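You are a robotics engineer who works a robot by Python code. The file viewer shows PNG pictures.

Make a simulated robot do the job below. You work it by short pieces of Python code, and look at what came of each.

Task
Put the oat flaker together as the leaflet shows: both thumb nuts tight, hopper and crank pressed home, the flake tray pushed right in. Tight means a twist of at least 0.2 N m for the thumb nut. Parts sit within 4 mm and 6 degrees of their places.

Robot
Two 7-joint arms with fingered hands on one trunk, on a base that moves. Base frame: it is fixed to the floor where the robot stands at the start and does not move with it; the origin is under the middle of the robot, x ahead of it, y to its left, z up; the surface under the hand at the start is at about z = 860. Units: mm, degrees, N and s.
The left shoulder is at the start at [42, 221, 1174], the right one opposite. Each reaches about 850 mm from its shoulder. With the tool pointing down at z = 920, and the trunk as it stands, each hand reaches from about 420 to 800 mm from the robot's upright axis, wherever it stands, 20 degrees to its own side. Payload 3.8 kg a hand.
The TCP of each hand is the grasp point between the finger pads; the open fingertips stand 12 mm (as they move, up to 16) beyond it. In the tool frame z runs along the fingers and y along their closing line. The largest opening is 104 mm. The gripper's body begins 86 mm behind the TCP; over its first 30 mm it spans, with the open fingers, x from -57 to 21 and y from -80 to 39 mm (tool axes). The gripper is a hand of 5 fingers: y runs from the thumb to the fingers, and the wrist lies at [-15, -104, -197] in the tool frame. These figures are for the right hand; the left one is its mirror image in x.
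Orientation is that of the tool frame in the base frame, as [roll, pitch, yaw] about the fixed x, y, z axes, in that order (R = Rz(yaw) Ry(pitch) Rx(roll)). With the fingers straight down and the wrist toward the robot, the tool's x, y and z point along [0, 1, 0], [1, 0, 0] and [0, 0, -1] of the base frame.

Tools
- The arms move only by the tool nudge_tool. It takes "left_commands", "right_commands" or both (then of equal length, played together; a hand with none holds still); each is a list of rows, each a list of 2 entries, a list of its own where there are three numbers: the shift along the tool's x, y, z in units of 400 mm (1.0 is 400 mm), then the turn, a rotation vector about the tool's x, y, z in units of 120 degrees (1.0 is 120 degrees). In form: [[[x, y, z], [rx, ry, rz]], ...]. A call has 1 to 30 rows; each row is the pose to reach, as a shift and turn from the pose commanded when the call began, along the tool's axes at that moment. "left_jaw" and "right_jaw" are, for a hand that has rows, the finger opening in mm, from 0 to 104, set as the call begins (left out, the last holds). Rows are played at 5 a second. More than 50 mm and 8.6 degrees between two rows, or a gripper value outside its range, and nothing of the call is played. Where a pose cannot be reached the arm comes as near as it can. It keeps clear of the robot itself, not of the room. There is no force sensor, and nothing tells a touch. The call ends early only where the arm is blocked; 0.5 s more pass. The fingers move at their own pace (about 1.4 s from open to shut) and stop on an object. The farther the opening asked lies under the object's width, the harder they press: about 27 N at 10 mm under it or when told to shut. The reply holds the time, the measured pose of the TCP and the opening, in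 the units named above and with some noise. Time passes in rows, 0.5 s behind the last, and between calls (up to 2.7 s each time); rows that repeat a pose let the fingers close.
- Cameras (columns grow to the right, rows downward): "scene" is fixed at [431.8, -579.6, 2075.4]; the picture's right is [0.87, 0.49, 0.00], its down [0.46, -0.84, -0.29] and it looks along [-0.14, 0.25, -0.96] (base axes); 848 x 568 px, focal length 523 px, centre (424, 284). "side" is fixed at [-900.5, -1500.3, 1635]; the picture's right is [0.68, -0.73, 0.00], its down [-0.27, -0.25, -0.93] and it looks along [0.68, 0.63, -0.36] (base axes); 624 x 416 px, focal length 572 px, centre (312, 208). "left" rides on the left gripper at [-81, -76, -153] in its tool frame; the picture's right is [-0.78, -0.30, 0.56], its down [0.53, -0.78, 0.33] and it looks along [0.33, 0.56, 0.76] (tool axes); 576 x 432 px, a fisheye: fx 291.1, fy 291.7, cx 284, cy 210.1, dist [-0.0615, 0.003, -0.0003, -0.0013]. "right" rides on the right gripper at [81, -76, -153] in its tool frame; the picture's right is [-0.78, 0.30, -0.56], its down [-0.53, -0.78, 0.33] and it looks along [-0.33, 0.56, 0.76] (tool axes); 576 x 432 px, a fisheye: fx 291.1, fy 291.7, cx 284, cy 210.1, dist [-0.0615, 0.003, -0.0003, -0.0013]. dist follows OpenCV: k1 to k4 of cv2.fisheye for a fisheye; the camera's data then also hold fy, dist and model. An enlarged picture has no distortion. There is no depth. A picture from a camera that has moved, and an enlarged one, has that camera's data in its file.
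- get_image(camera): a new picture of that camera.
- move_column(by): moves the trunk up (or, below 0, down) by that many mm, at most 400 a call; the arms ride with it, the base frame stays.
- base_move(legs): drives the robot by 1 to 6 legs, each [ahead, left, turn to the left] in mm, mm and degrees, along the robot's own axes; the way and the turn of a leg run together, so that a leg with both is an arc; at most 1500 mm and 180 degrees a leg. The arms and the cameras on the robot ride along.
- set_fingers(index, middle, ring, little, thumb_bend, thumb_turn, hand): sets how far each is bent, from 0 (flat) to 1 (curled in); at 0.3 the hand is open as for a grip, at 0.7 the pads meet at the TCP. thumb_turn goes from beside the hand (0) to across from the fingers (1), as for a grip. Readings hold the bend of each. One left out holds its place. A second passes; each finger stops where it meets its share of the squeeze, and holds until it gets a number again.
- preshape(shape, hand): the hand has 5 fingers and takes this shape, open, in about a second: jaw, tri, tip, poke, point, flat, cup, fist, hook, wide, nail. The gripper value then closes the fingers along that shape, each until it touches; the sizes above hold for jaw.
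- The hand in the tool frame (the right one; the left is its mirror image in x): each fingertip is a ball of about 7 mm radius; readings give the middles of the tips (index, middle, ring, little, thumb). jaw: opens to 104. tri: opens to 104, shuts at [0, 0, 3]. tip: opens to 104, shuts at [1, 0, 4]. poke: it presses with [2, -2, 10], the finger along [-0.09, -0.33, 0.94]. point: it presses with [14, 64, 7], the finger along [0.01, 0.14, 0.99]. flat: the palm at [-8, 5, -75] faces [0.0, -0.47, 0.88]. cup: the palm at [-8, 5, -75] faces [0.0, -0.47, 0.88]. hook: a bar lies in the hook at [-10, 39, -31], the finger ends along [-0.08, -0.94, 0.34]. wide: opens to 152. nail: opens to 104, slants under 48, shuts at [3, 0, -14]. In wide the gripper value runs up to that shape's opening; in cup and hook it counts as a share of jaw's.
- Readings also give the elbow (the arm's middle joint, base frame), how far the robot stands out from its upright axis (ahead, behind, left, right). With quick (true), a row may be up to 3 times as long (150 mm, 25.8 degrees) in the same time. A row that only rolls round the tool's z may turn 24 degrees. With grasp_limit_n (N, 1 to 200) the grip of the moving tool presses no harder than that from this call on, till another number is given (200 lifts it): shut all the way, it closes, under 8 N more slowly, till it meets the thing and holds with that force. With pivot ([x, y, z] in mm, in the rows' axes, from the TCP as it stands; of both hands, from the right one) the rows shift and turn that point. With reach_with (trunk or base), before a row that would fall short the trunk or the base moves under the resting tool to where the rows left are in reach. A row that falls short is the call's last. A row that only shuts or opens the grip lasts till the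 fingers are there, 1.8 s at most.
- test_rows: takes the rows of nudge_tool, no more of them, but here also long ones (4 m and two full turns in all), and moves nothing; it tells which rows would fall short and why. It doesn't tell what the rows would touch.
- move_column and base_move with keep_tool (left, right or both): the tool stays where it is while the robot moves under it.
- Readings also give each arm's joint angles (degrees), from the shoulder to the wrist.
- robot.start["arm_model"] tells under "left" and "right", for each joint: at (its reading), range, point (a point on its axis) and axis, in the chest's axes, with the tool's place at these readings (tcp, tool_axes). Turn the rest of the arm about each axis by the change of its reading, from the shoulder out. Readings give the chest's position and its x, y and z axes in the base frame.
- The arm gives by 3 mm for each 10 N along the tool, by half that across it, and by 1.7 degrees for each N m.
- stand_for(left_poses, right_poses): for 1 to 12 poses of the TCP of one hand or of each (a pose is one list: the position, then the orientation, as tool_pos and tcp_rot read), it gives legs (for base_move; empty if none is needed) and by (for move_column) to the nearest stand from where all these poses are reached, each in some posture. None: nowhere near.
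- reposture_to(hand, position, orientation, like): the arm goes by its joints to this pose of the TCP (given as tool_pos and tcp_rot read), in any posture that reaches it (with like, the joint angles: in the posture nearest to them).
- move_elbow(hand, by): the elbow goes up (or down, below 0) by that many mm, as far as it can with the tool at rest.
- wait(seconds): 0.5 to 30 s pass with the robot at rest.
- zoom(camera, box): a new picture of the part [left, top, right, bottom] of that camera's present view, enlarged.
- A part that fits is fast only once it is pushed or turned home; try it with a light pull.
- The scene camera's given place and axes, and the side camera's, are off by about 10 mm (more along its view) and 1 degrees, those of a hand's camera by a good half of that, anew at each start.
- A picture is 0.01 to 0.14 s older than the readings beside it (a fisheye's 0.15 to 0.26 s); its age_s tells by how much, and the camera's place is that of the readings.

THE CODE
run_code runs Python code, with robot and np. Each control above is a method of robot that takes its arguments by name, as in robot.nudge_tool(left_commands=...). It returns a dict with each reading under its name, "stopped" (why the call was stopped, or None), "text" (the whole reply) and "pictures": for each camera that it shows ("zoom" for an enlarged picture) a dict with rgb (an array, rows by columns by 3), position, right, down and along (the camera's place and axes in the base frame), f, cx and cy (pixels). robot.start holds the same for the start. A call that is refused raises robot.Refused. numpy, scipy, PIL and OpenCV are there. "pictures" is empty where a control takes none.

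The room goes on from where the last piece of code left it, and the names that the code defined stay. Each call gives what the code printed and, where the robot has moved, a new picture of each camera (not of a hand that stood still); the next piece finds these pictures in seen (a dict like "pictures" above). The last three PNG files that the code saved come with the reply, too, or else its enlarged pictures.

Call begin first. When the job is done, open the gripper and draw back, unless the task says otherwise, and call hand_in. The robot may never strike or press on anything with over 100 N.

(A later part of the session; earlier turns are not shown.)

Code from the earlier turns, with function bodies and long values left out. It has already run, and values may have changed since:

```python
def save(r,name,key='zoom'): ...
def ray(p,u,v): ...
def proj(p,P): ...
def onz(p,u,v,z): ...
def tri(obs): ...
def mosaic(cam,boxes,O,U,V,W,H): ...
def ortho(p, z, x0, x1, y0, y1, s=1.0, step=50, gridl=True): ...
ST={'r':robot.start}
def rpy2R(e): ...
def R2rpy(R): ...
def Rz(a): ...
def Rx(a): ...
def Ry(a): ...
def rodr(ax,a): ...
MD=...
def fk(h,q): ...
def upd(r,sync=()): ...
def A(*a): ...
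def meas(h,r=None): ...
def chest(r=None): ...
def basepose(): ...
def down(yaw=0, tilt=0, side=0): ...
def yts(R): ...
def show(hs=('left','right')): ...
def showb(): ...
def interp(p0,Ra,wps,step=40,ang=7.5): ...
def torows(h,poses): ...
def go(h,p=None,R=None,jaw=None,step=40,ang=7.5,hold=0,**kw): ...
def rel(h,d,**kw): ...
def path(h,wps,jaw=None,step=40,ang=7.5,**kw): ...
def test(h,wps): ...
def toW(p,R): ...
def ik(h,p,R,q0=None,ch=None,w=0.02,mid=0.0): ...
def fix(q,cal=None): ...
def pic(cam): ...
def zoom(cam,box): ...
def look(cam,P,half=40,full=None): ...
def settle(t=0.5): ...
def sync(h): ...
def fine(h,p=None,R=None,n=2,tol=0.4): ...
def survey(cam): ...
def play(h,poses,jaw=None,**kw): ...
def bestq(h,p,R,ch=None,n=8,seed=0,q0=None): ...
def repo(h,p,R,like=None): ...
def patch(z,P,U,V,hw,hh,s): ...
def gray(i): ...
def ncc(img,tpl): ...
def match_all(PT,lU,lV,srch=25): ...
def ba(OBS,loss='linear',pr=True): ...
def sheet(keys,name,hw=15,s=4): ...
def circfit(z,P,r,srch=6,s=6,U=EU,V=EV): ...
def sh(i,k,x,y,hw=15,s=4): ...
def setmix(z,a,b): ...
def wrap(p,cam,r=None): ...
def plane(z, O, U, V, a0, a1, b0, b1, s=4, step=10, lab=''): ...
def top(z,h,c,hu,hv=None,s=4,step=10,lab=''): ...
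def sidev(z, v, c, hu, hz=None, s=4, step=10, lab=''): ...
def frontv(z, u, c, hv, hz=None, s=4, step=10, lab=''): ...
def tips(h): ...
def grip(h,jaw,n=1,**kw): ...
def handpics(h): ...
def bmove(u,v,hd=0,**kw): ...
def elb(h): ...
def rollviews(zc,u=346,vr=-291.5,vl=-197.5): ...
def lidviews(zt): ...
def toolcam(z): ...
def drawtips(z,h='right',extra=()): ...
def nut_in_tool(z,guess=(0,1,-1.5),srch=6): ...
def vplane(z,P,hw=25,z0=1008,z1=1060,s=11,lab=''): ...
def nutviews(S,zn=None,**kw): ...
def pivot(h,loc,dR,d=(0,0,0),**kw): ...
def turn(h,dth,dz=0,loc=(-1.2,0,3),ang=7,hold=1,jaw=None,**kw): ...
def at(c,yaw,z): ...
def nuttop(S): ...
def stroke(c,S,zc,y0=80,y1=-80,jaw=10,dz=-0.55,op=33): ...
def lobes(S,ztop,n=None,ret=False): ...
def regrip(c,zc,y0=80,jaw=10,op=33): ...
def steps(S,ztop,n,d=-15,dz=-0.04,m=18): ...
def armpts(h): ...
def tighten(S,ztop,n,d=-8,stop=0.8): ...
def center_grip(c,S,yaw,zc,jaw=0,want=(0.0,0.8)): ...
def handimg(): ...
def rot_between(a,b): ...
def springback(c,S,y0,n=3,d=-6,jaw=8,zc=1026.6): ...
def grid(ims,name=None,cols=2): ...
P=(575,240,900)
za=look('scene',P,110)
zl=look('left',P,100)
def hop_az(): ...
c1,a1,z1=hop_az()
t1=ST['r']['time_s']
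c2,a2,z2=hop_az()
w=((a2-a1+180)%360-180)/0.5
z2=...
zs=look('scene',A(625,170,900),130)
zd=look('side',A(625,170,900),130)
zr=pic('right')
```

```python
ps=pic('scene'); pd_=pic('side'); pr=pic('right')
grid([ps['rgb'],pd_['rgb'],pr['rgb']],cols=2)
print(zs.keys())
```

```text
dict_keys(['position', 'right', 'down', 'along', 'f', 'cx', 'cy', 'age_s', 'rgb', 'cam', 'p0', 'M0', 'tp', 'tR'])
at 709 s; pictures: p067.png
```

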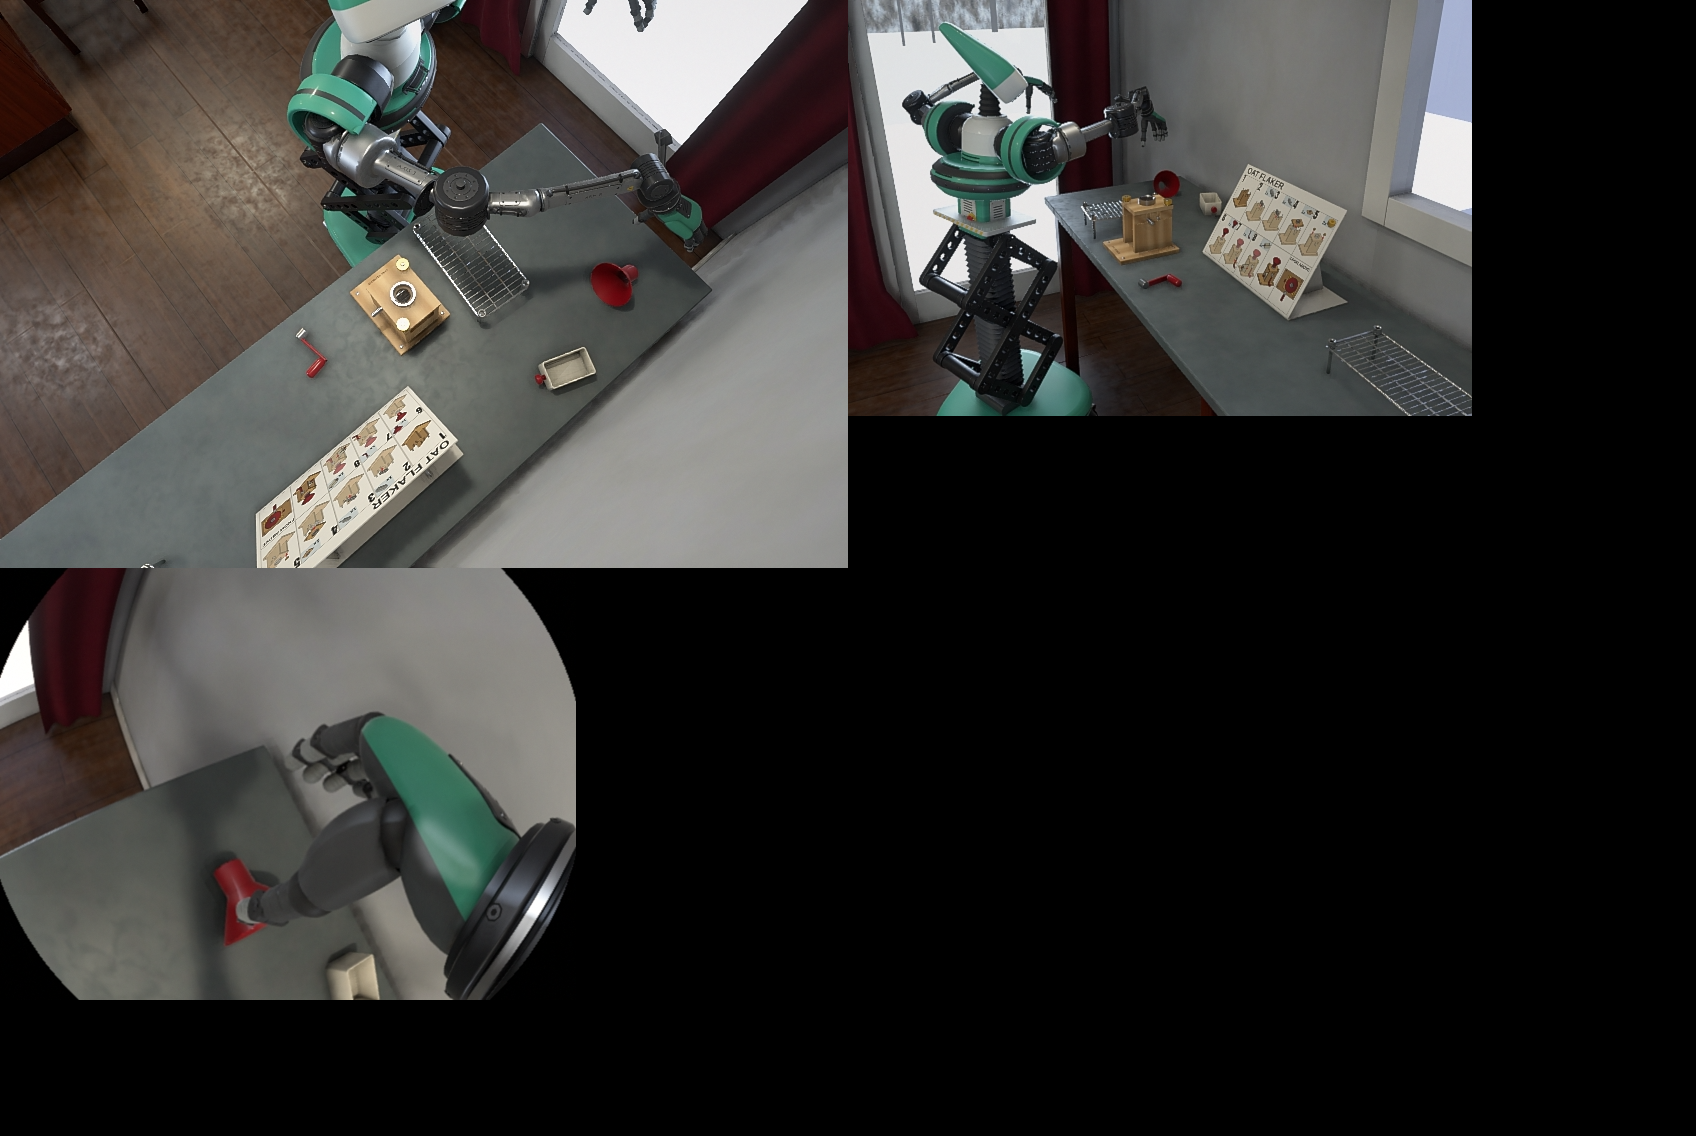

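```python
import cv2
from scipy.optimize import least_squares
def redmask(z,th=1.7,mn=28):
    im=cv2.GaussianBlur(z['rgb'],(3,3),0).astype(float)
    m=((im[...,0]>mn)&(im[...,0]>th*im[...,1])&(im[...,0]>(th-0.25)*im[...,2])).astype(np.uint8)
    m=cv2.morphologyEx(m,cv2.MORPH_OPEN,np.ones((3,3),np.uint8))
    return m
def redcont(z,P,th=1.7):
    m=redmask(z,th); cs,_=cv2.findContours(m,cv2.RETR_EXTERNAL,cv2.CHAIN_APPROX_NONE)
    uv=proj(z,P)
    cs=[c for c in cs if cv2.contourArea(c)>300]
    c=max(cs,key=lambda c:cv2.pointPolygonTest(c,(float(uv[0]),float(uv[1])),True))
    return c[:,0,:].astype(float)
def axisv(az,el): 
    a,e=np.radians([az,el]); return A(np.cos(a)*np.cos(e),np.sin(a)*np.cos(e),np.sin(e))
def ring(c,ax,r,n=90):
    e1=np.cross(ax,[0.3,0.2,1.0] if abs(ax[2])<0.9 else [1,0,0]); e1/=np.linalg.norm(e1); e2=np.cross(ax,e1); t=np.linspace(0,2*np.pi,n,endpoint=False)
    return c+r*(np.cos(t)[:,None]*e1+np.sin(t)[:,None]*e2)
HG=dict(rn=19.,ln=32.,rr=53.75,L=81.5)
def hopsil(z,N,ax,g=HG):
    a=proj(z,ring(N,ax,g['rn'])); b=proj(z,ring(N+ax*g['ln'],ax,g['rn'])); c=proj(z,ring(N+ax*g['L'],ax,g['rr']))
    h1=cv2.convexHull(np.vstack([a,b]).astype(np.float32)); h2=cv2.convexHull(np.vstack([b,c]).astype(np.float32))
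    return h1,h2,(a,b,c)
def sdist(h,pts):
    v=h[:,0,:].astype(float); e=np.roll(v,-1,0)-v; L=np.linalg.norm(e,axis=1); k=L>1e-6; v,e,L=v[k],e[k],L[k]
    n=np.stack([e[:,1],-e[:,0]],1)/L[:,None]
    if ((v.mean(0)-v)*n).sum(1).mean()>0: n=-n
    return ((pts[:,None,:]-v[None])*n[None]).sum(2).max(1)
def hopres(zs,cs,N,ax,g):
    r=[]
    for z,c in zip(zs,cs):
        h1,h2,_=hopsil(z,N,ax,g); d=np.linalg.norm(N-z['position'])
        r.append(np.minimum(sdist(h1,c),sdist(h2,c))*d/z['f'])
    return np.concatenate(r)
def drawhop(z,N,ax,g=HG):
    im=z['rgb'].copy()
    for c in hopsil(z,N,ax,g)[2]:
        for p in c: cv2.circle(im,(int(round(p[0])),int(round(p[1]))),1,(0,255,0),-1)
    return im
P0=A(625,170,900)
Z=[look('scene',P0,75),look('side',P0,75),look('right',P0,75)]
C=[redcont(z,A(630,150,905))[::6] for z in Z]
def f(x): return hopres(Z,C,x[:3],axisv(x[3],x[4]),dict(rn=19.,ln=x[7],rr=x[5],L=x[6]))
s=least_squares(f,[620,215,877,275,23,53.75,81.5,32],loss='cauchy',f_scale=0.7,diff_step=1e-3)
print(s.x.round(1),np.median(np.abs(s.fun)))
x=s.x; g=dict(rn=19.,ln=x[7],rr=x[5],L=x[6])
grid([drawhop(z,x[:3],axisv(x[3],x[4]),g) for z in Z],cols=2)
```

```text
[638.2 225.3 876.3 262.5  23.6  53.9  81.5  32.4] 0.49416358769707863
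at 709 s; pictures: p068.png
```

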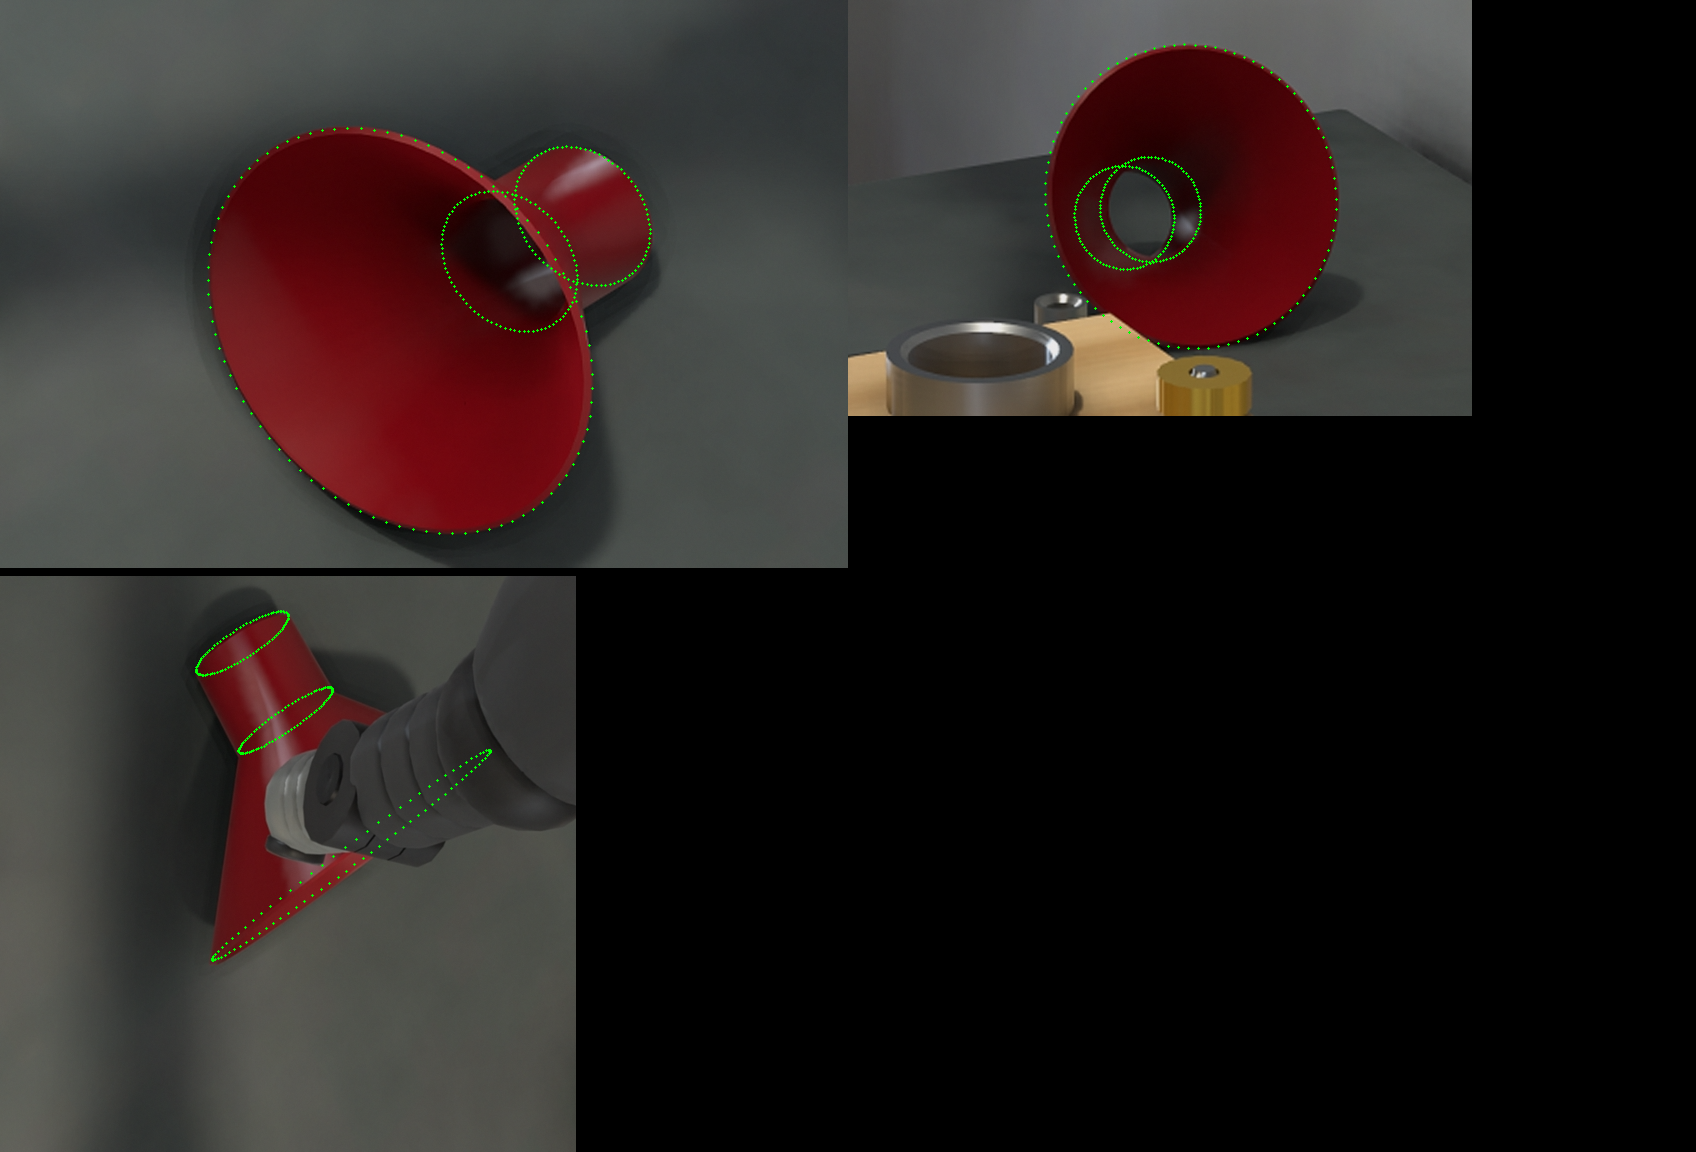

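```python
HG=dict(rn=19.,ln=32.4,rr=53.9,L=81.5)
HN=s.x[:3].copy(); HA=axisv(s.x[3],s.x[4])
print(MD['right']['rng'])
up=A(0,0,1)-HA*HA[2]; up/=np.linalg.norm(up)
rimtop=HN+HA*HG['L']+up*(HG['rr']-1)
Rp=down(82.5,31.4)
pp=rimtop+Rp[:,2]*16
print(rimtop.round(1),pp.round(1))
print(test('right',[(pp-Rp[:,2]*70,Rp),(pp,Rp)]))
```

```text
[[ -66.  170.]
 [ -23.  147.]
 [-147.  147.]
 [   2.  144.]
 [-164.  164.]
 [-115.  115.]
 [-172.  172.]]
[631.2 172.3 957.4] [632.3 180.6 943.7]
every row is in reach
right fingertips at the last pose, as now bent (base frame): [[672.0, -13.0, 968.0], [687.0, -21.0, 968.0], [701.0, -31.0, 971.0], [709.0, -46.0, 984.0], [634.0, -96.0, 913.0]]
at 709 s; pictures: scene, side
```

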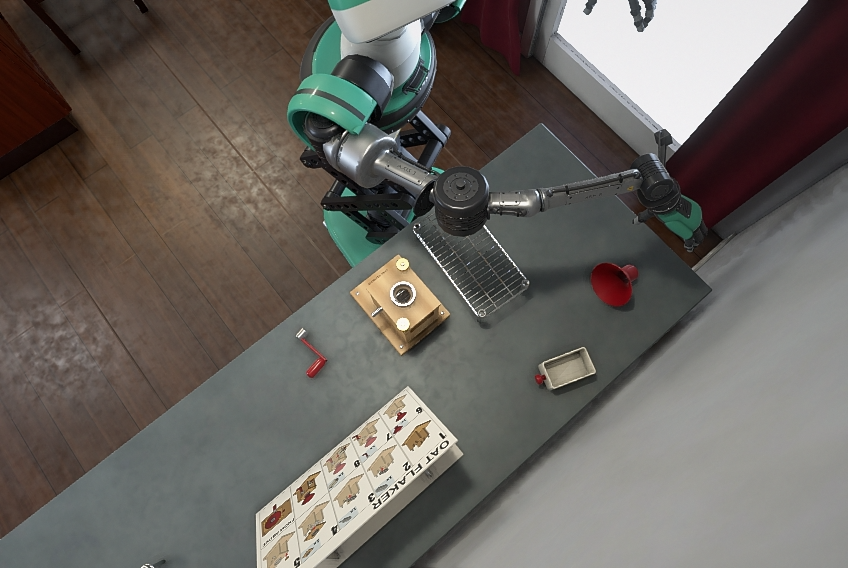

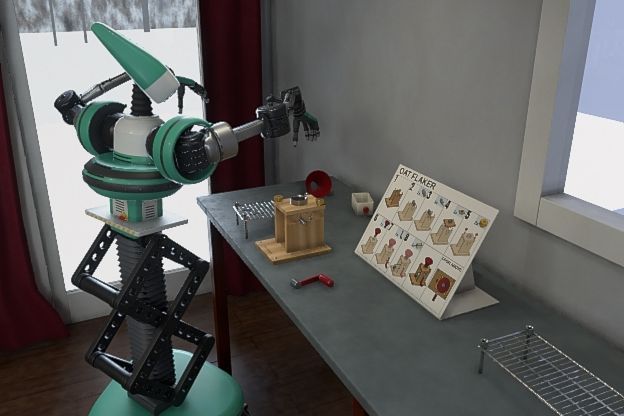

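```python
cp,cR=chest(); print(cp,cR.round(3))
q,e=ik('right',pp,Rp); print('pick',q.round(),round(e,1),(cp+fk('right',q)[2]@cR.T).round()[3:6].tolist())
CC=A(362.8,-244.6,1027.5)
def hand_for(N,yaw,d=16):
    R=down(yaw,-35); fwd=A(np.cos(np.radians(yaw)),np.sin(np.radians(yaw)),0)
    return N+A(0,0,HG['L'])+fwd*(HG['rr']-1)+R[:,2]*d,R
for base in [(-230,-100,0),(-150,-100,0),(-150,-250,0)]:
  for cz in [1195,1280,1360]:
    ch=(A(base[0]+2,base[1],cz),Rz(base[2]))
    out=[]
    for yaw in [20,45,70,90,110]:
        p,R=hand_for(CC+A(0,0,5),yaw)
        q,e=bestq('right',p,R,ch,q0=[90,45,-90,90,80,-80,40])
        out.append((yaw,q.round().astype(int).tolist(),round(e,1)))
    print(base,cz); [print('   ',o) for o in out]
```

```text
[ -57.63   18.69 1193.6 ] [[ 0.9  -0.42  0.09]
 [ 0.42  0.91  0.04]
 [-0.1  -0.    0.99]]
pick [ 65.  30. -49.  50. 117. -51. -71.] 0.0 [[340.0, -181.0, 1074.0], [440.0, -140.0, 1057.0], [622.0, -12.0, 1058.0]]
(-230, -100, 0) 1195
    (20, [101, -2, -81, 11, 84, -97, -7], np.float64(12.0))
    (45, [102, -5, -86, 11, 90, -98, -29], np.float64(8.2))
    (70, [103, 0, -95, 24, 101, -99, -45], np.float64(0.0))
    (90, [106, 8, -99, 43, 108, -96, -55], np.float64(0.0))
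    (110, [109, 14, -101, 56, 110, -95, -69], np.float64(0.0))
(-230, -100, 0) 1280
    (20, [94, -2, -87, 11, 88, -91, -7], np.float64(4.8))
    (45, [93, -5, -86, 12, 88, -92, -29], np.float64(1.0))
    (70, [96, 6, -94, 37, 97, -91, -39], np.float64(0.0))
    (90, [97, 12, -97, 50, 100, -89, -52], np.float64(0.0))
    (110, [99, 17, -98, 62, 102, -88, -66], np.float64(0.0))
(-230, -100, 0) 1360
    (20, [86, -2, -84, 11, 84, -84, -7], np.float64(4.6))
    (45, [86, -4, -84, 12, 83, -85, -29], np.float64(0.9))
    (70, [86, 6, -90, 37, 90, -85, -39], np.float64(0.0))
    (90, [88, 12, -93, 50, 92, -84, -52], np.float64(0.0))
    (110, [89, 17, -95, 62, 94, -84, -66], np.float64(0.0))
(-150, -100, 0) 1195
    (20, [110, 23, -102, 61, 107, -93, 17], np.float64(0.0))
    (45, [110, 21, -101, 63, 108, -93, -4], np.float64(0.0))
    (70, [111, 22, -101, 70, 110, -92, -23], np.float64(0.0))
    (90, [112, 24, -101, 77, 111, -91, -38], np.float64(0.0))
    (110, [113, 27, -101, 84, 112, -91, -54], np.float64(0.0))
(-150, -100, 0) 1280
    (20, [99, 26, -99, 66, 99, -87, 20], np.float64(0.0))
    (45, [100, 24, -98, 68, 100, -87, -1], np.float64(0.0))
    (70, [100, 24, -99, 75, 101, -86, -20], np.float64(0.0))
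    (90, [101, 26, -99, 81, 102, -86, -36], np.float64(0.0))
    (110, [102, 29, -99, 89, 103, -86, -52], np.float64(0.0))
(-150, -100, 0) 1360
    (20, [89, 26, -95, 66, 91, -83, 20], np.float64(0.0))
    (45, [89, 24, -95, 69, 91, -82, 0], np.float64(0.0))
    (70, [90, 24, -96, 75, 92, -82, -20], np.float64(0.0))
    (90, [90, 26, -97, 81, 92, -82, -35], np.float64(0.0))
    (110, [91, 29, -98, 89, 93, -82, -51], np.float64(0.0))
(-150, -250, 0) 1195
    (20, [106, -3, -97, 38, 105, -96, 21], np.float64(0.0))
    (45, [105, -7, -96, 36, 105, -96, -2], np.float64(0.0))
    (70, [107, -6, -96, 43, 108, -95, -21], np.float64(0.0))
    (90, [108, -3, -96, 52, 110, -94, -35], np.float64(0.0))
    (110, [110, 0, -97, 61, 112, -92, -49], np.float64(0.0))
(-150, -250, 0) 1280
    (20, [97, 1, -96, 46, 98, -89, 25], np.float64(0.0))
    (45, [97, -3, -95, 44, 98, -89, 2], np.float64(0.0))
    (70, [97, -3, -95, 50, 100, -89, -17], np.float64(0.0))
    (90, [98, -1, -96, 58, 101, -88, -32], np.float64(0.0))
    (110, [100, 2, -97, 67, 103, -87, -46], np.float64(0.0))
(-150, -250, 0) 1360
    (20, [87, 1, -93, 46, 89, -84, 25], np.float64(0.0))
    (45, [87, -3, -92, 45, 89, -84, 3], np.float64(0.0))
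    (70, [87, -3, -93, 50, 91, -84, -17], np.float64(0.0))
    (90, [88, -1, -94, 58, 92, -84, -31], np.float64(0.0))
    (110, [89, 2, -96, 67, 93, -83, -46], np.float64(0.0))
at 709 s; pictures: none, as the robot has not moved
```

```python
upd(robot.move_column(by=110)); sync('right'); sync('left'); showb(); show('right')
upd(robot.preshape(shape='tri',hand='right')); sync('right'); show('right')
cp,cR=chest(); print(cp,cR.round(3)); print(armpts('right'))
for p in [pp-Rp[:,2]*70,pp]:
    q,e=ik('right',p,Rp); print('pick',q.round(),round(e,1),(cp+fk('right',q)[2]@cR.T).round()[3:6].tolist())
print(test('right',[(pp-Rp[:,2]*70,Rp),(pp,Rp)]))
```

```text
base [-59.8  19.8  24.9] chest [ -79.8    7.8 1308.4] trunk [-377.0, 79.0] t 711.0
right pos [ 608.7  254.2 1168.3] yts [34.9  0.2  0.1] open 90.9 err [0. 0. 0.] [0. 0. 0.] q [83, 5, -52, 40, 45, -71, 18]
right pos [ 608.   255.2 1167. ] yts [35.1  0.1  0. ] open 103.1 err [0. 0. 0.] [0. 0. 0.] q [84, 5, -53, 40, 45, -71, 18]
[ -79.26    9.21 1305.7 ] [[ 0.91 -0.42  0.02]
 [ 0.42  0.91  0.01]
 [-0.02 -0.    1.  ]]
[[317.0, -55.0, 1286.0], [401.0, 14.0, 1300.0], [531.0, 183.0, 1364.0]]
pick [ 55.  16. -12.  33.  86. -65. -83.] 0.0 [[304.0, -138.0, 1163.0], [405.0, -116.0, 1129.0], [617.0, -48.0, 1117.0]]
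pick [  63.   11.  -33.   11.  112.  -55. -100.] 14.3 [[309.0, -98.0, 1191.0], [401.0, -83.0, 1135.0], [600.0, -12.0, 1064.0]]
right hand would fall short: row 2 (row 2: the arm is stretched; short by 42.0 mm and 0.0 degrees; the last pose is in reach with the trunk moved by -150.0 mm; with reach_with the robot looks for a place from which the rows are in reach)
right fingertips at the last pose, as now bent (base frame): [[672.0, -10.0, 971.0], [688.0, -16.0, 971.0], [661.0, -99.0, 984.0], [669.0, -107.0, 986.0], [631.0, -102.0, 911.0]]
at 712 s; pictures: scene, right, left, side
```

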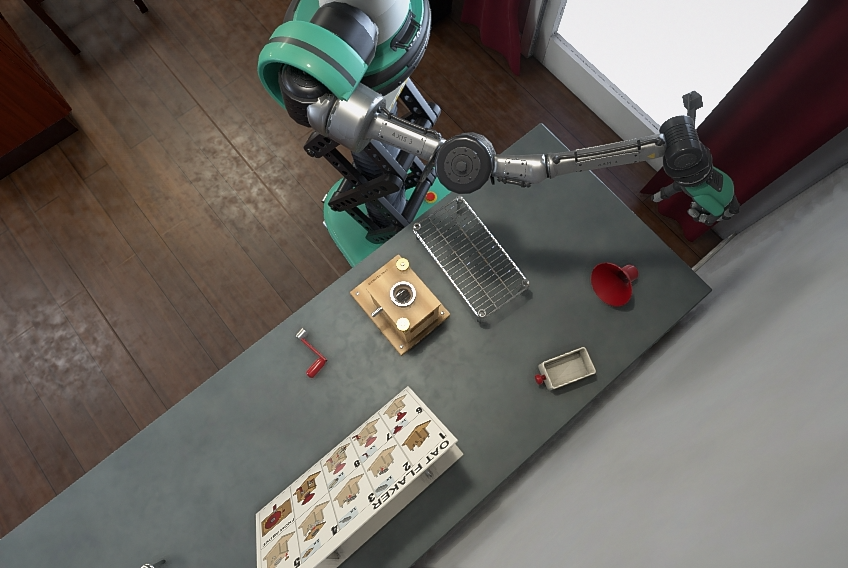

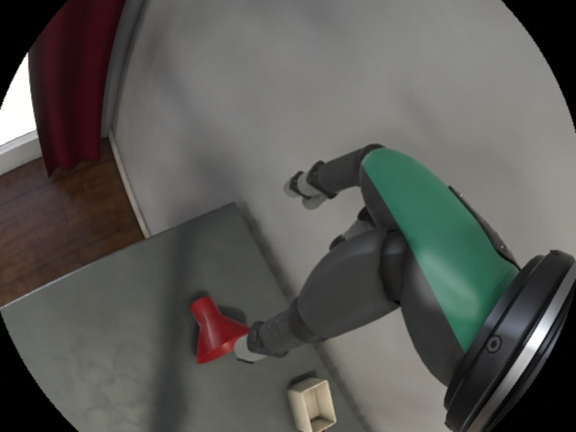

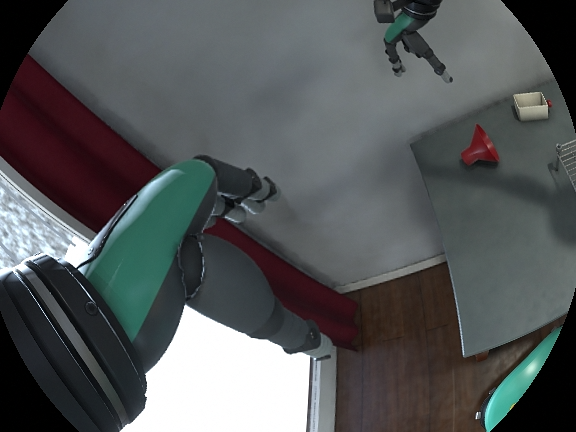

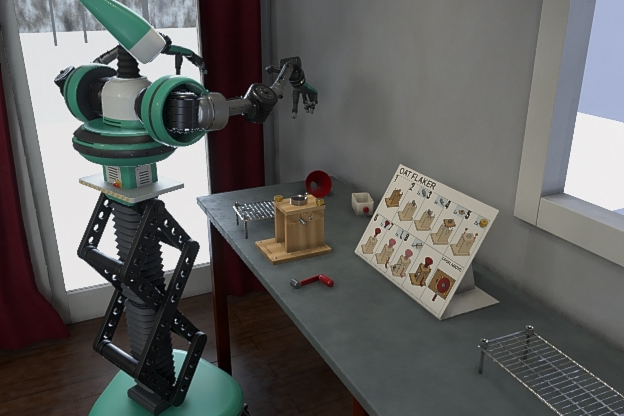

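```python
upd(robot.move_column(by=-65)); sync('right'); sync('left'); showb(); show('right')
cp,cR=chest(); print(armpts('right'))
for p in [pp-Rp[:,2]*70,pp]:
    q,e=ik('right',p,Rp); print('pick',q.round(),round(e,1),(cp+fk('right',q)[2]@cR.T).round()[3:6].tolist())
print(test('right',[(pp-Rp[:,2]*70,Rp),(pp,Rp)]))
```

```text
base [-59.8  19.8  24.9] chest [ -69.4   14.5 1243.3] trunk [-312.0, 144.0] t 713.4
right pos [ 608.9  255.8 1103.6] yts [35.1  0.2 -0. ] open 103.0 err [0. 0. 0.] [0. 0. 0.] q [77, 1, -31, 47, 25, -79, 13]
[[316.0, -37.0, 1186.0], [397.0, 32.0, 1208.0], [530.0, 185.0, 1302.0]]
pick [ 53.  12.   4.  52.  68. -75. -70.] 0.0 [[300.0, -125.0, 1078.0], [406.0, -101.0, 1071.0], [617.0, -48.0, 1117.0]]
pick [ 58.   8.   5.  32.  68. -68. -83.] 0.0 [[308.0, -100.0, 1101.0], [408.0, -72.0, 1067.0], [622.0, -12.0, 1058.0]]
every row is in reach
right fingertips at the last pose, as now bent (base frame): [[670.0, -11.0, 969.0], [686.0, -17.0, 969.0], [659.0, -101.0, 985.0], [667.0, -110.0, 991.0], [630.0, -102.0, 910.0]]
at 713 s; pictures: scene, right, left, side
```

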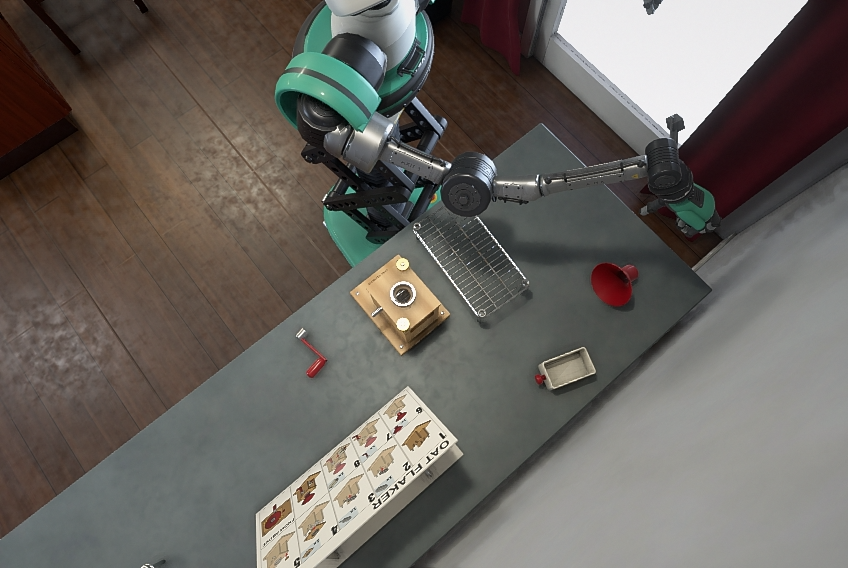

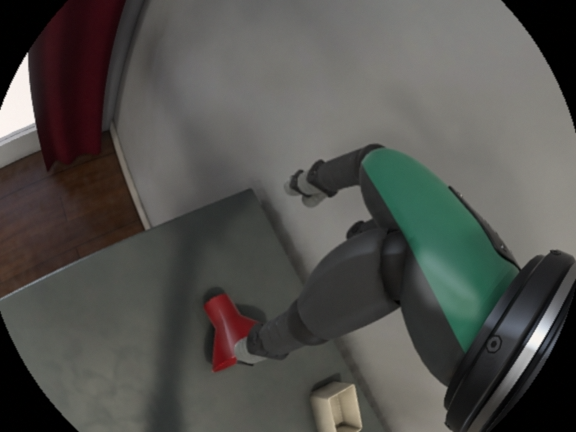

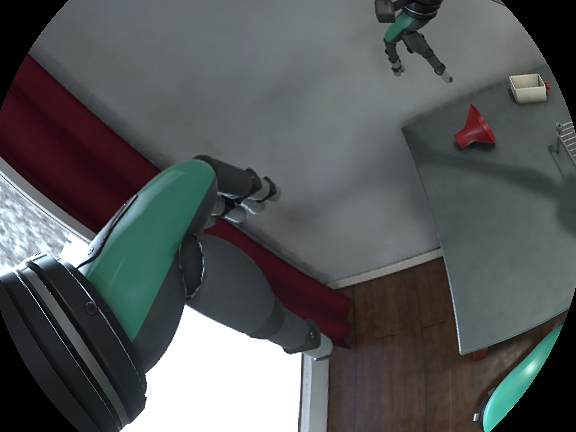

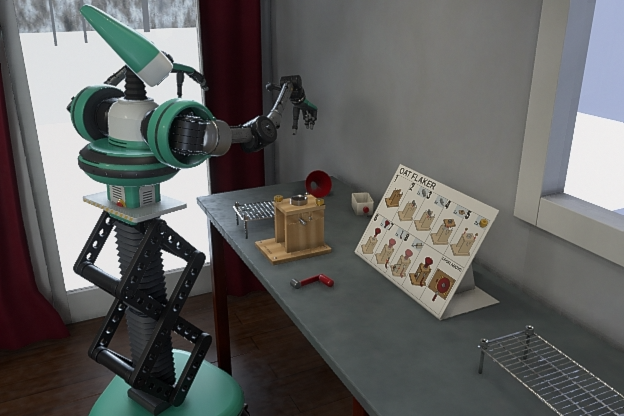

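```python
upd(robot.move_elbow(hand='right',by=70)); show('right'); print(armpts('right'))
go('right',A(620,190,1090),down(60,15),jaw=34); show('right'); print(armpts('right'))
go('right',pp-Rp[:,2]*110,Rp); show('right'); print(armpts('right')); showb()
```

```text
right pos [ 608.4  254.2 1100.6] yts [35.1  0.1  0. ] open 103.0 err [-0.5 -1.6 -3. ] [-0.1  0.1  0. ] q [94, 13, -79, 47, 67, -65, 26]
[[338.0, -79.0, 1252.0], [417.0, -5.0, 1265.0], [531.0, 184.0, 1300.0]]
right pos [ 619.6  188.6 1087.6] yts [59.7 15.   0. ] open 39.9 err [-0.4 -1.4 -2.4] [ 0.  -0.  -0.3] q [84, 36, -71, 70, 82, -48, -5]
[[349.0, -203.0, 1205.0], [432.0, -132.0, 1216.0], [555.0, 50.0, 1253.0]]
right pos [ 624.4  123.2 1035.7] yts [82.1 31.4  0.2] open 32.4 err [-0.4 -0.6 -1.9] [ 0.   0.2 -0.3] q [63, 40, -49, 59, 118, -54, -66]
[[327.0, -235.0, 1136.0], [429.0, -196.0, 1130.0], [612.0, -70.0, 1150.0]]
base [-59.8  19.8  24.9] chest [ -69.4   12.7 1240. ] trunk [-312.0, 144.0] t 717.6
at 718 s; pictures: scene, right, side
```

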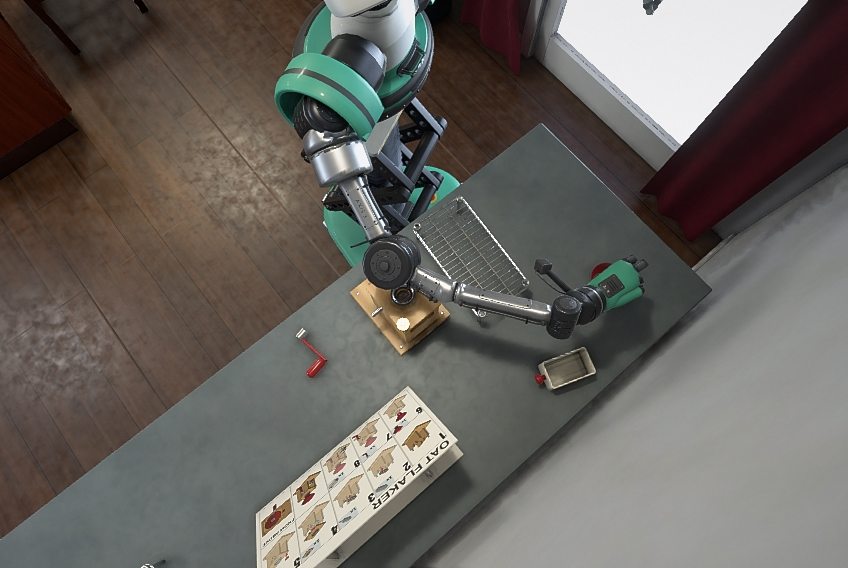

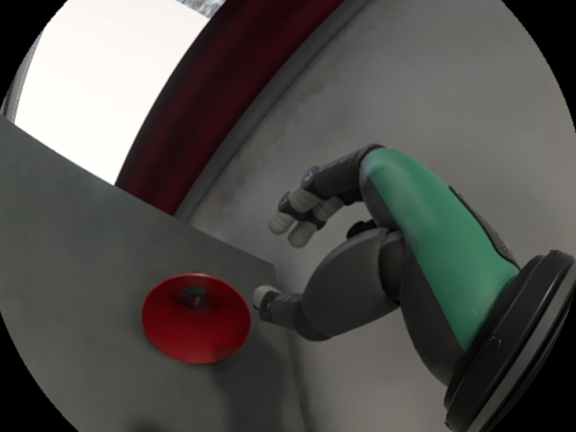

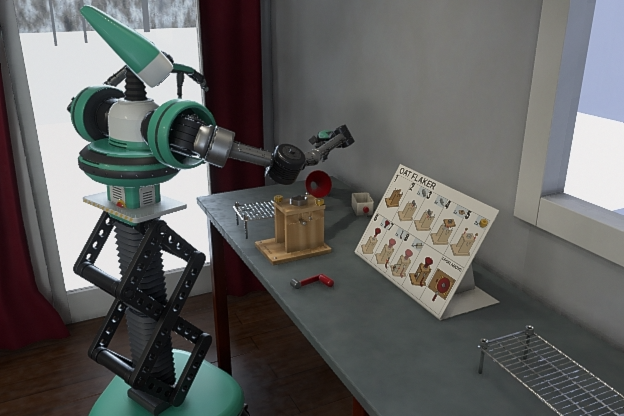

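```python
upd(robot.move_elbow(hand='right',by=50)); show('right'); print(armpts('right'))
go('right',pp-Rp[:,2]*75,Rp,step=15); show('right'); print(armpts('right'))
go('right',pp-Rp[:,2]*42,Rp,step=15); show('right'); print(armpts('right'))
settle(0.6); print(tips('right'))
Z=[look('right',rimtop,75),look('side',rimtop,75),look('left',rimtop,90)]
ims=[]
for z in Z:
    if z is None: continue
    z2=dict(z); z2['rgb']=drawhop(z,HN,HA,HG); ims.append(z2['rgb'])
grid(ims,cols=3)
```

```text
right pos [ 622.5  122.3 1036.5] yts [82.3 31.2  0.2] open 32.4 err [-2.3 -1.4 -1.1] [-0.2  0.2 -0.1] q [79, 45, -80, 59, 146, -46, -76]
[[338.0, -248.0, 1187.0], [438.0, -207.0, 1172.0], [612.0, -69.0, 1151.0]]
right pos [ 626.3  141.4 1006.9] yts [82.4 31.1  0. ] open 32.4 err [-0.8 -0.5 -0.8] [-0.3  0.  -0.1] q [74, 40, -75, 54, 143, -46, -78]
[[340.0, -227.0, 1167.0], [440.0, -187.0, 1148.0], [616.0, -53.0, 1122.0]]
right pos [629.8 157.5 977.6] yts [82.4 31.1  0. ] open 32.4 err [ 0.4 -1.4 -2. ] [-0.3  0.  -0.1] q [72, 35, -73, 47, 143, -47, -82]
[[340.0, -201.0, 1154.0], [439.0, -164.0, 1129.0], [618.0, -36.0, 1094.0]]
right tri open 32.4 bend [0.56, 0.57, 0.95, 0.96, 0.57, 1.0] tips [[8.4, 24.7, 3.9], [-8.7, 24.0, 3.8], [-25.5, -7.2, -55.6], [-37.8, -8.0, -61.9], [0.5, -24.4, 2.2]]
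None
at 722 s; pictures: scene, right, side, p069.png
```

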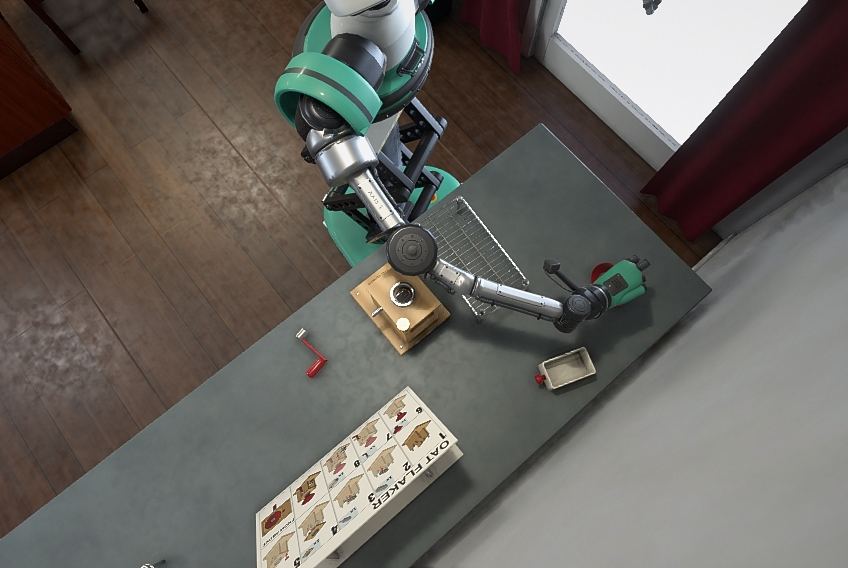

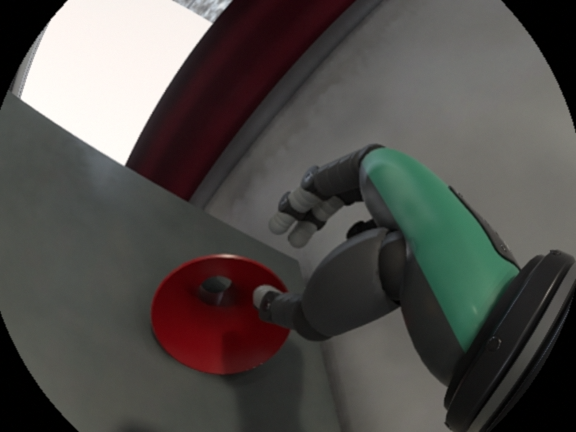

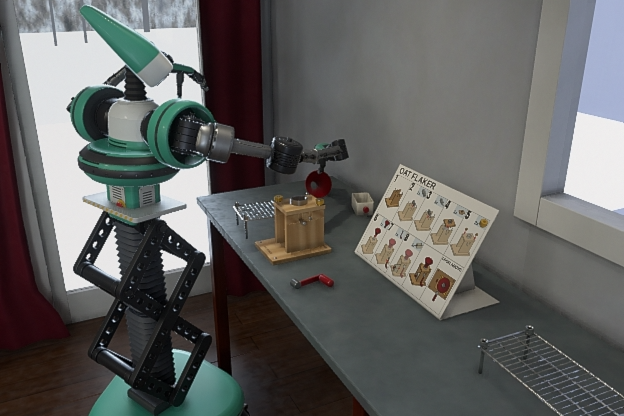

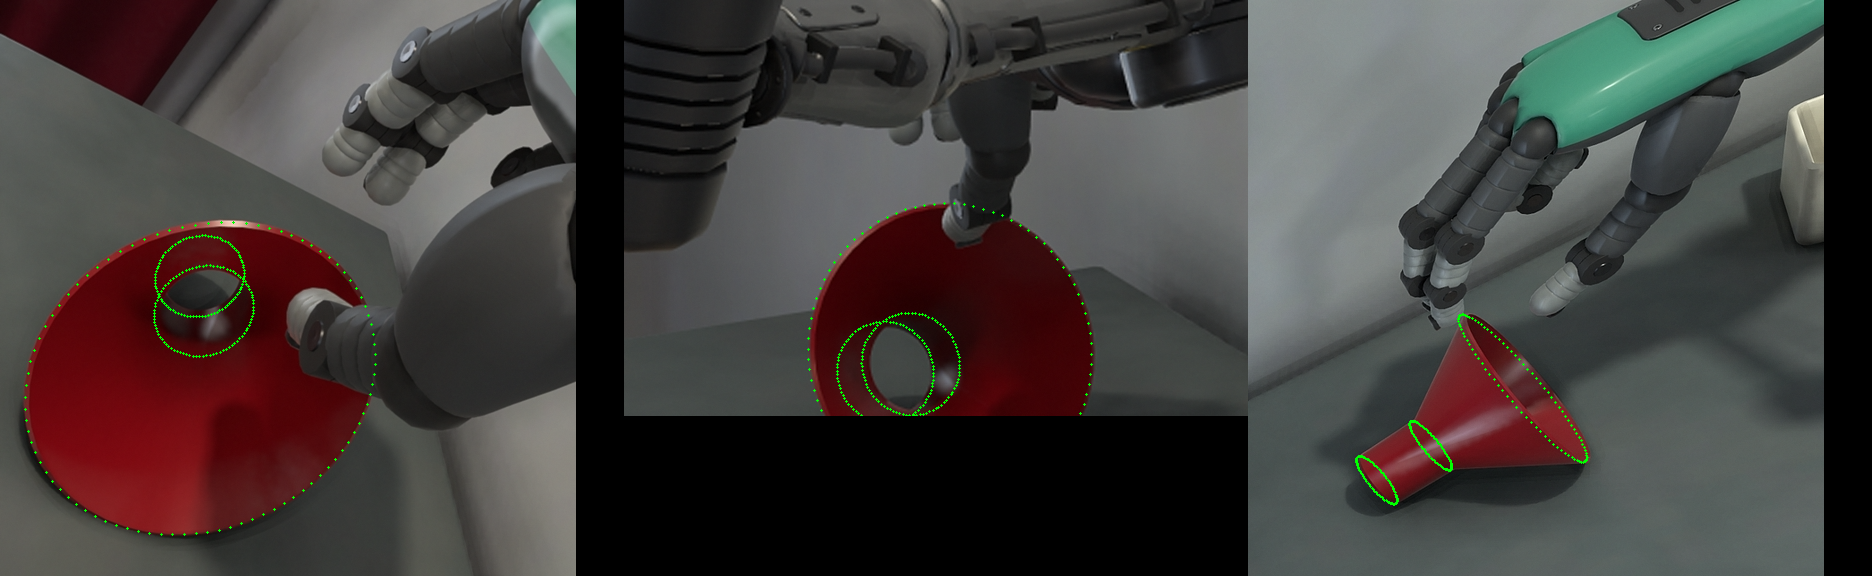

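```python
pp=rimtop+Rp[:,2]*17
go('right',pp+A(0,0.8,1),Rp,step=12,hold=1); show('right'); print(armpts('right'))
grip('right',14,n=3); show('right'); tips('right')
def hopviews(N,ax,P,half=70,cams=('right','side','left')):
    ims=[]; Z=[]
    for c in cams:
        z=look(c,P,half)
        if z is None: continue
        Z.append(z); ims.append(drawhop(z,N,ax,HG) if N is not None else z['rgb'])
    grid(ims,cols=3); return Z
Z=hopviews(HN,HA,rimtop-A(0,0,15))
```

```text
right pos [630.1 179.3 941.9] yts [82.4 31.1  0. ] open 32.4 err [-2.3 -2.6 -2. ] [-0.3  0.  -0.1] q [69, 25, -67, 34, 139, -50, -87]
[[333.0, -153.0, 1136.0], [433.0, -125.0, 1103.0], [620.0, -12.0, 1058.0]]
right pos [630.1 179.4 941.8] yts [82.4 31.1  0. ] open 13.4 err [-2.2 -2.4 -2.1] [-0.3  0.  -0.1] q [69, 25, -67, 34, 139, -50, -87]
right tri open 13.4 bend [0.64, 0.65, 0.95, 0.96, 0.64, 1.0] tips [[9.0, 14.1, 5.0], [-9.8, 14.2, 4.3], [-25.5, -7.2, -55.6], [-35.8, -8.5, -62.0], [-0.1, -16.1, 3.2]]
at 726 s; pictures: scene, right, side, p070.png
```

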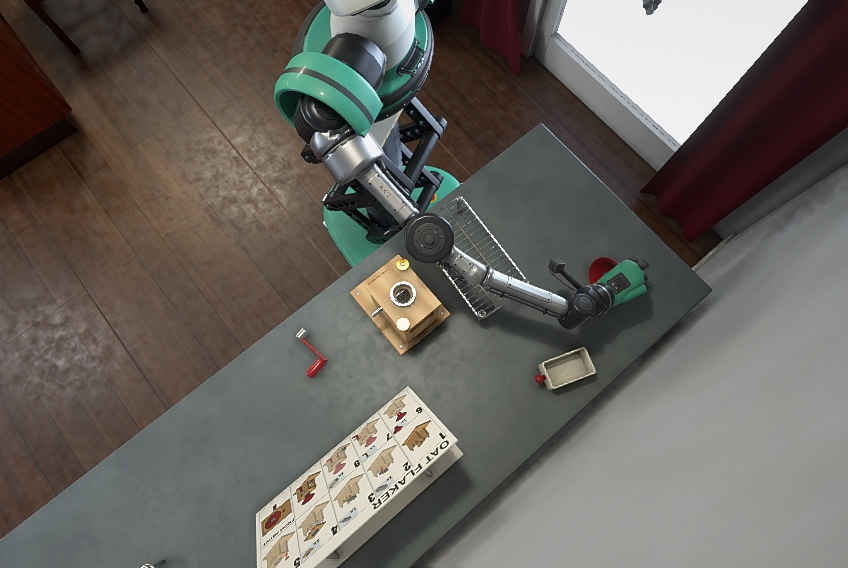

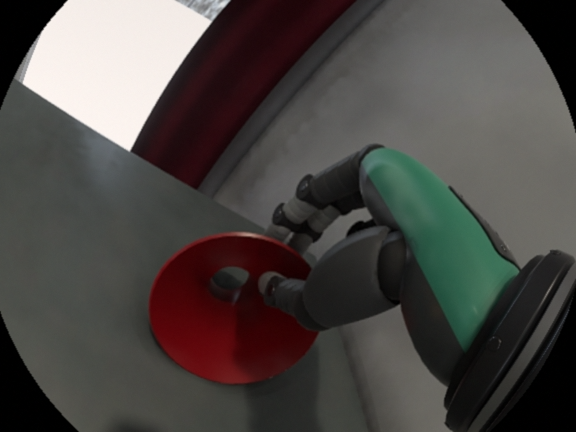

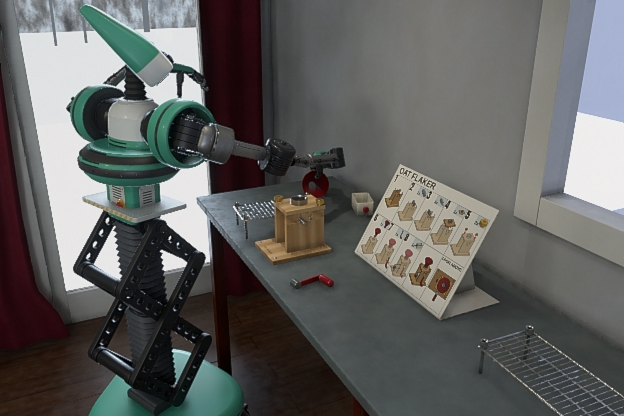

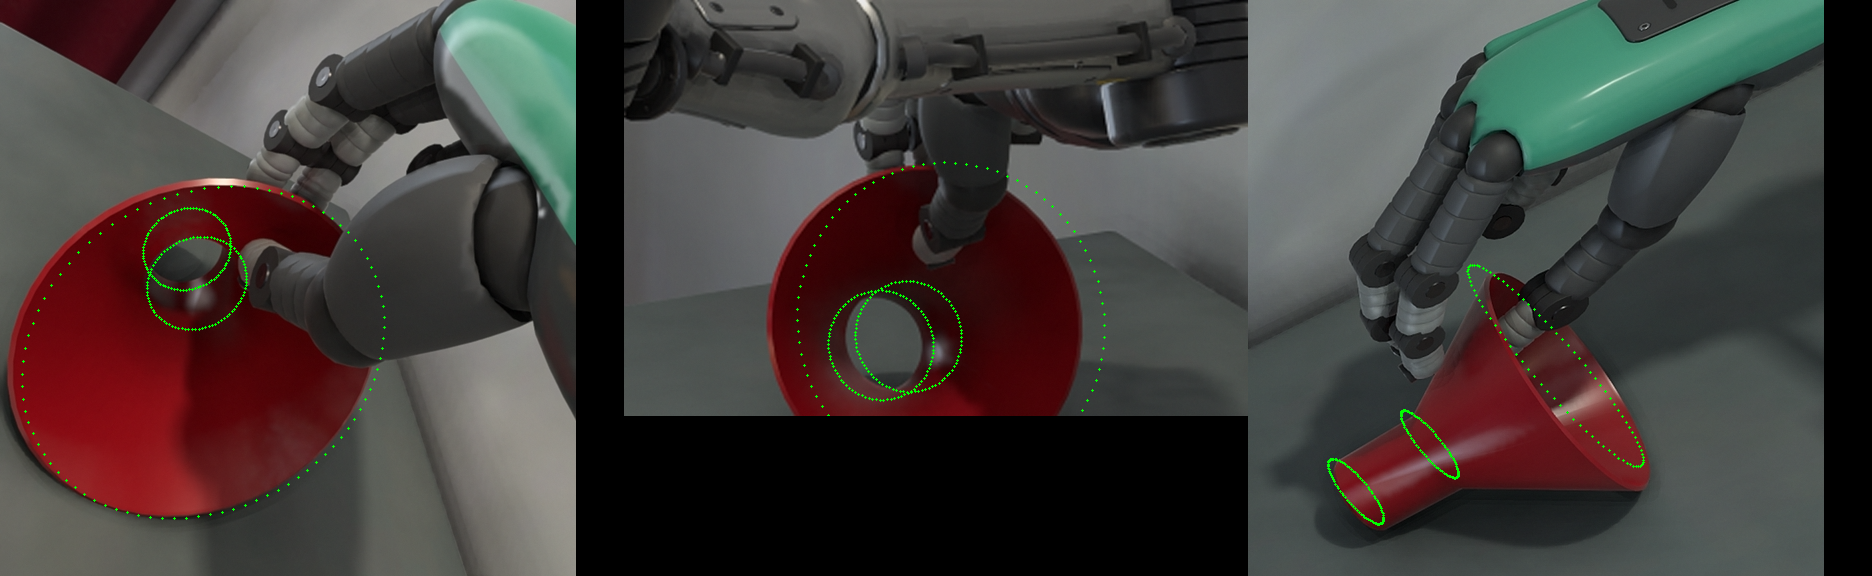

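```python
def hopfit(Z,N,ax,fix=None):
    C=[redcont(z,N+ax*60)[::5] for z in Z]
    e1=np.cross(ax,[1,0,0.3]); e1/=np.linalg.norm(e1); e2=np.cross(ax,e1)
    def mk(x):
        a=ax+e1*x[3]/57.3+e2*x[4]/57.3; a/=np.linalg.norm(a); return N+ax*60+x[:3]-a*60,a
    def f(x):
        r=hopres(Z,C,*mk(x),HG); return r
    x=np.zeros(5)
    for fs in (4,1.5,0.5):
        # boundary points well inside the model are occlusions: robust loss
        x=least_squares(lambda y:f(y-100),x+100,loss='cauchy',f_scale=fs,diff_step=1e-3).x-100
    r=f(x); N2,a=mk(x)
    print('N',N2.round(1),'az',round(np.degrees(np.arctan2(a[1],a[0]))%360,1),'el',round(np.degrees(np.arcsin(a[2])),1),'inl',round((np.abs(r)<0.7).mean(),2))
    return N2,a
settle(0.6)
Z=[look(c,rimtop-A(0,0,40),80) for c in ('right','side','left')]
N2,a2=hopfit(Z,HN,HA)
grid([drawhop(z,N2,a2,HG) for z in Z],cols=3)
p,R=meas('right')
up=A(0,0,1)-a2*a2[2]; up/=np.linalg.norm(up)
rt2=N2+a2*HG['L']+up*(HG['rr']-1)
print('rimtop',rt2.round(1),'in tool',(R.T@(rt2-p)).round(1),'axis in tool',(R.T@a2).round(3))
```

```text
N [628.6 226.4 878.1] az 251.9 el 22.9 inl 0.37
rimtop [611.7 174.5 958.5] in tool [ 17.7   2.4 -18.1] axis in tool [ 0.17 -0.57 -0.8 ]
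at 727 s; pictures: scene, side, p071.png
```

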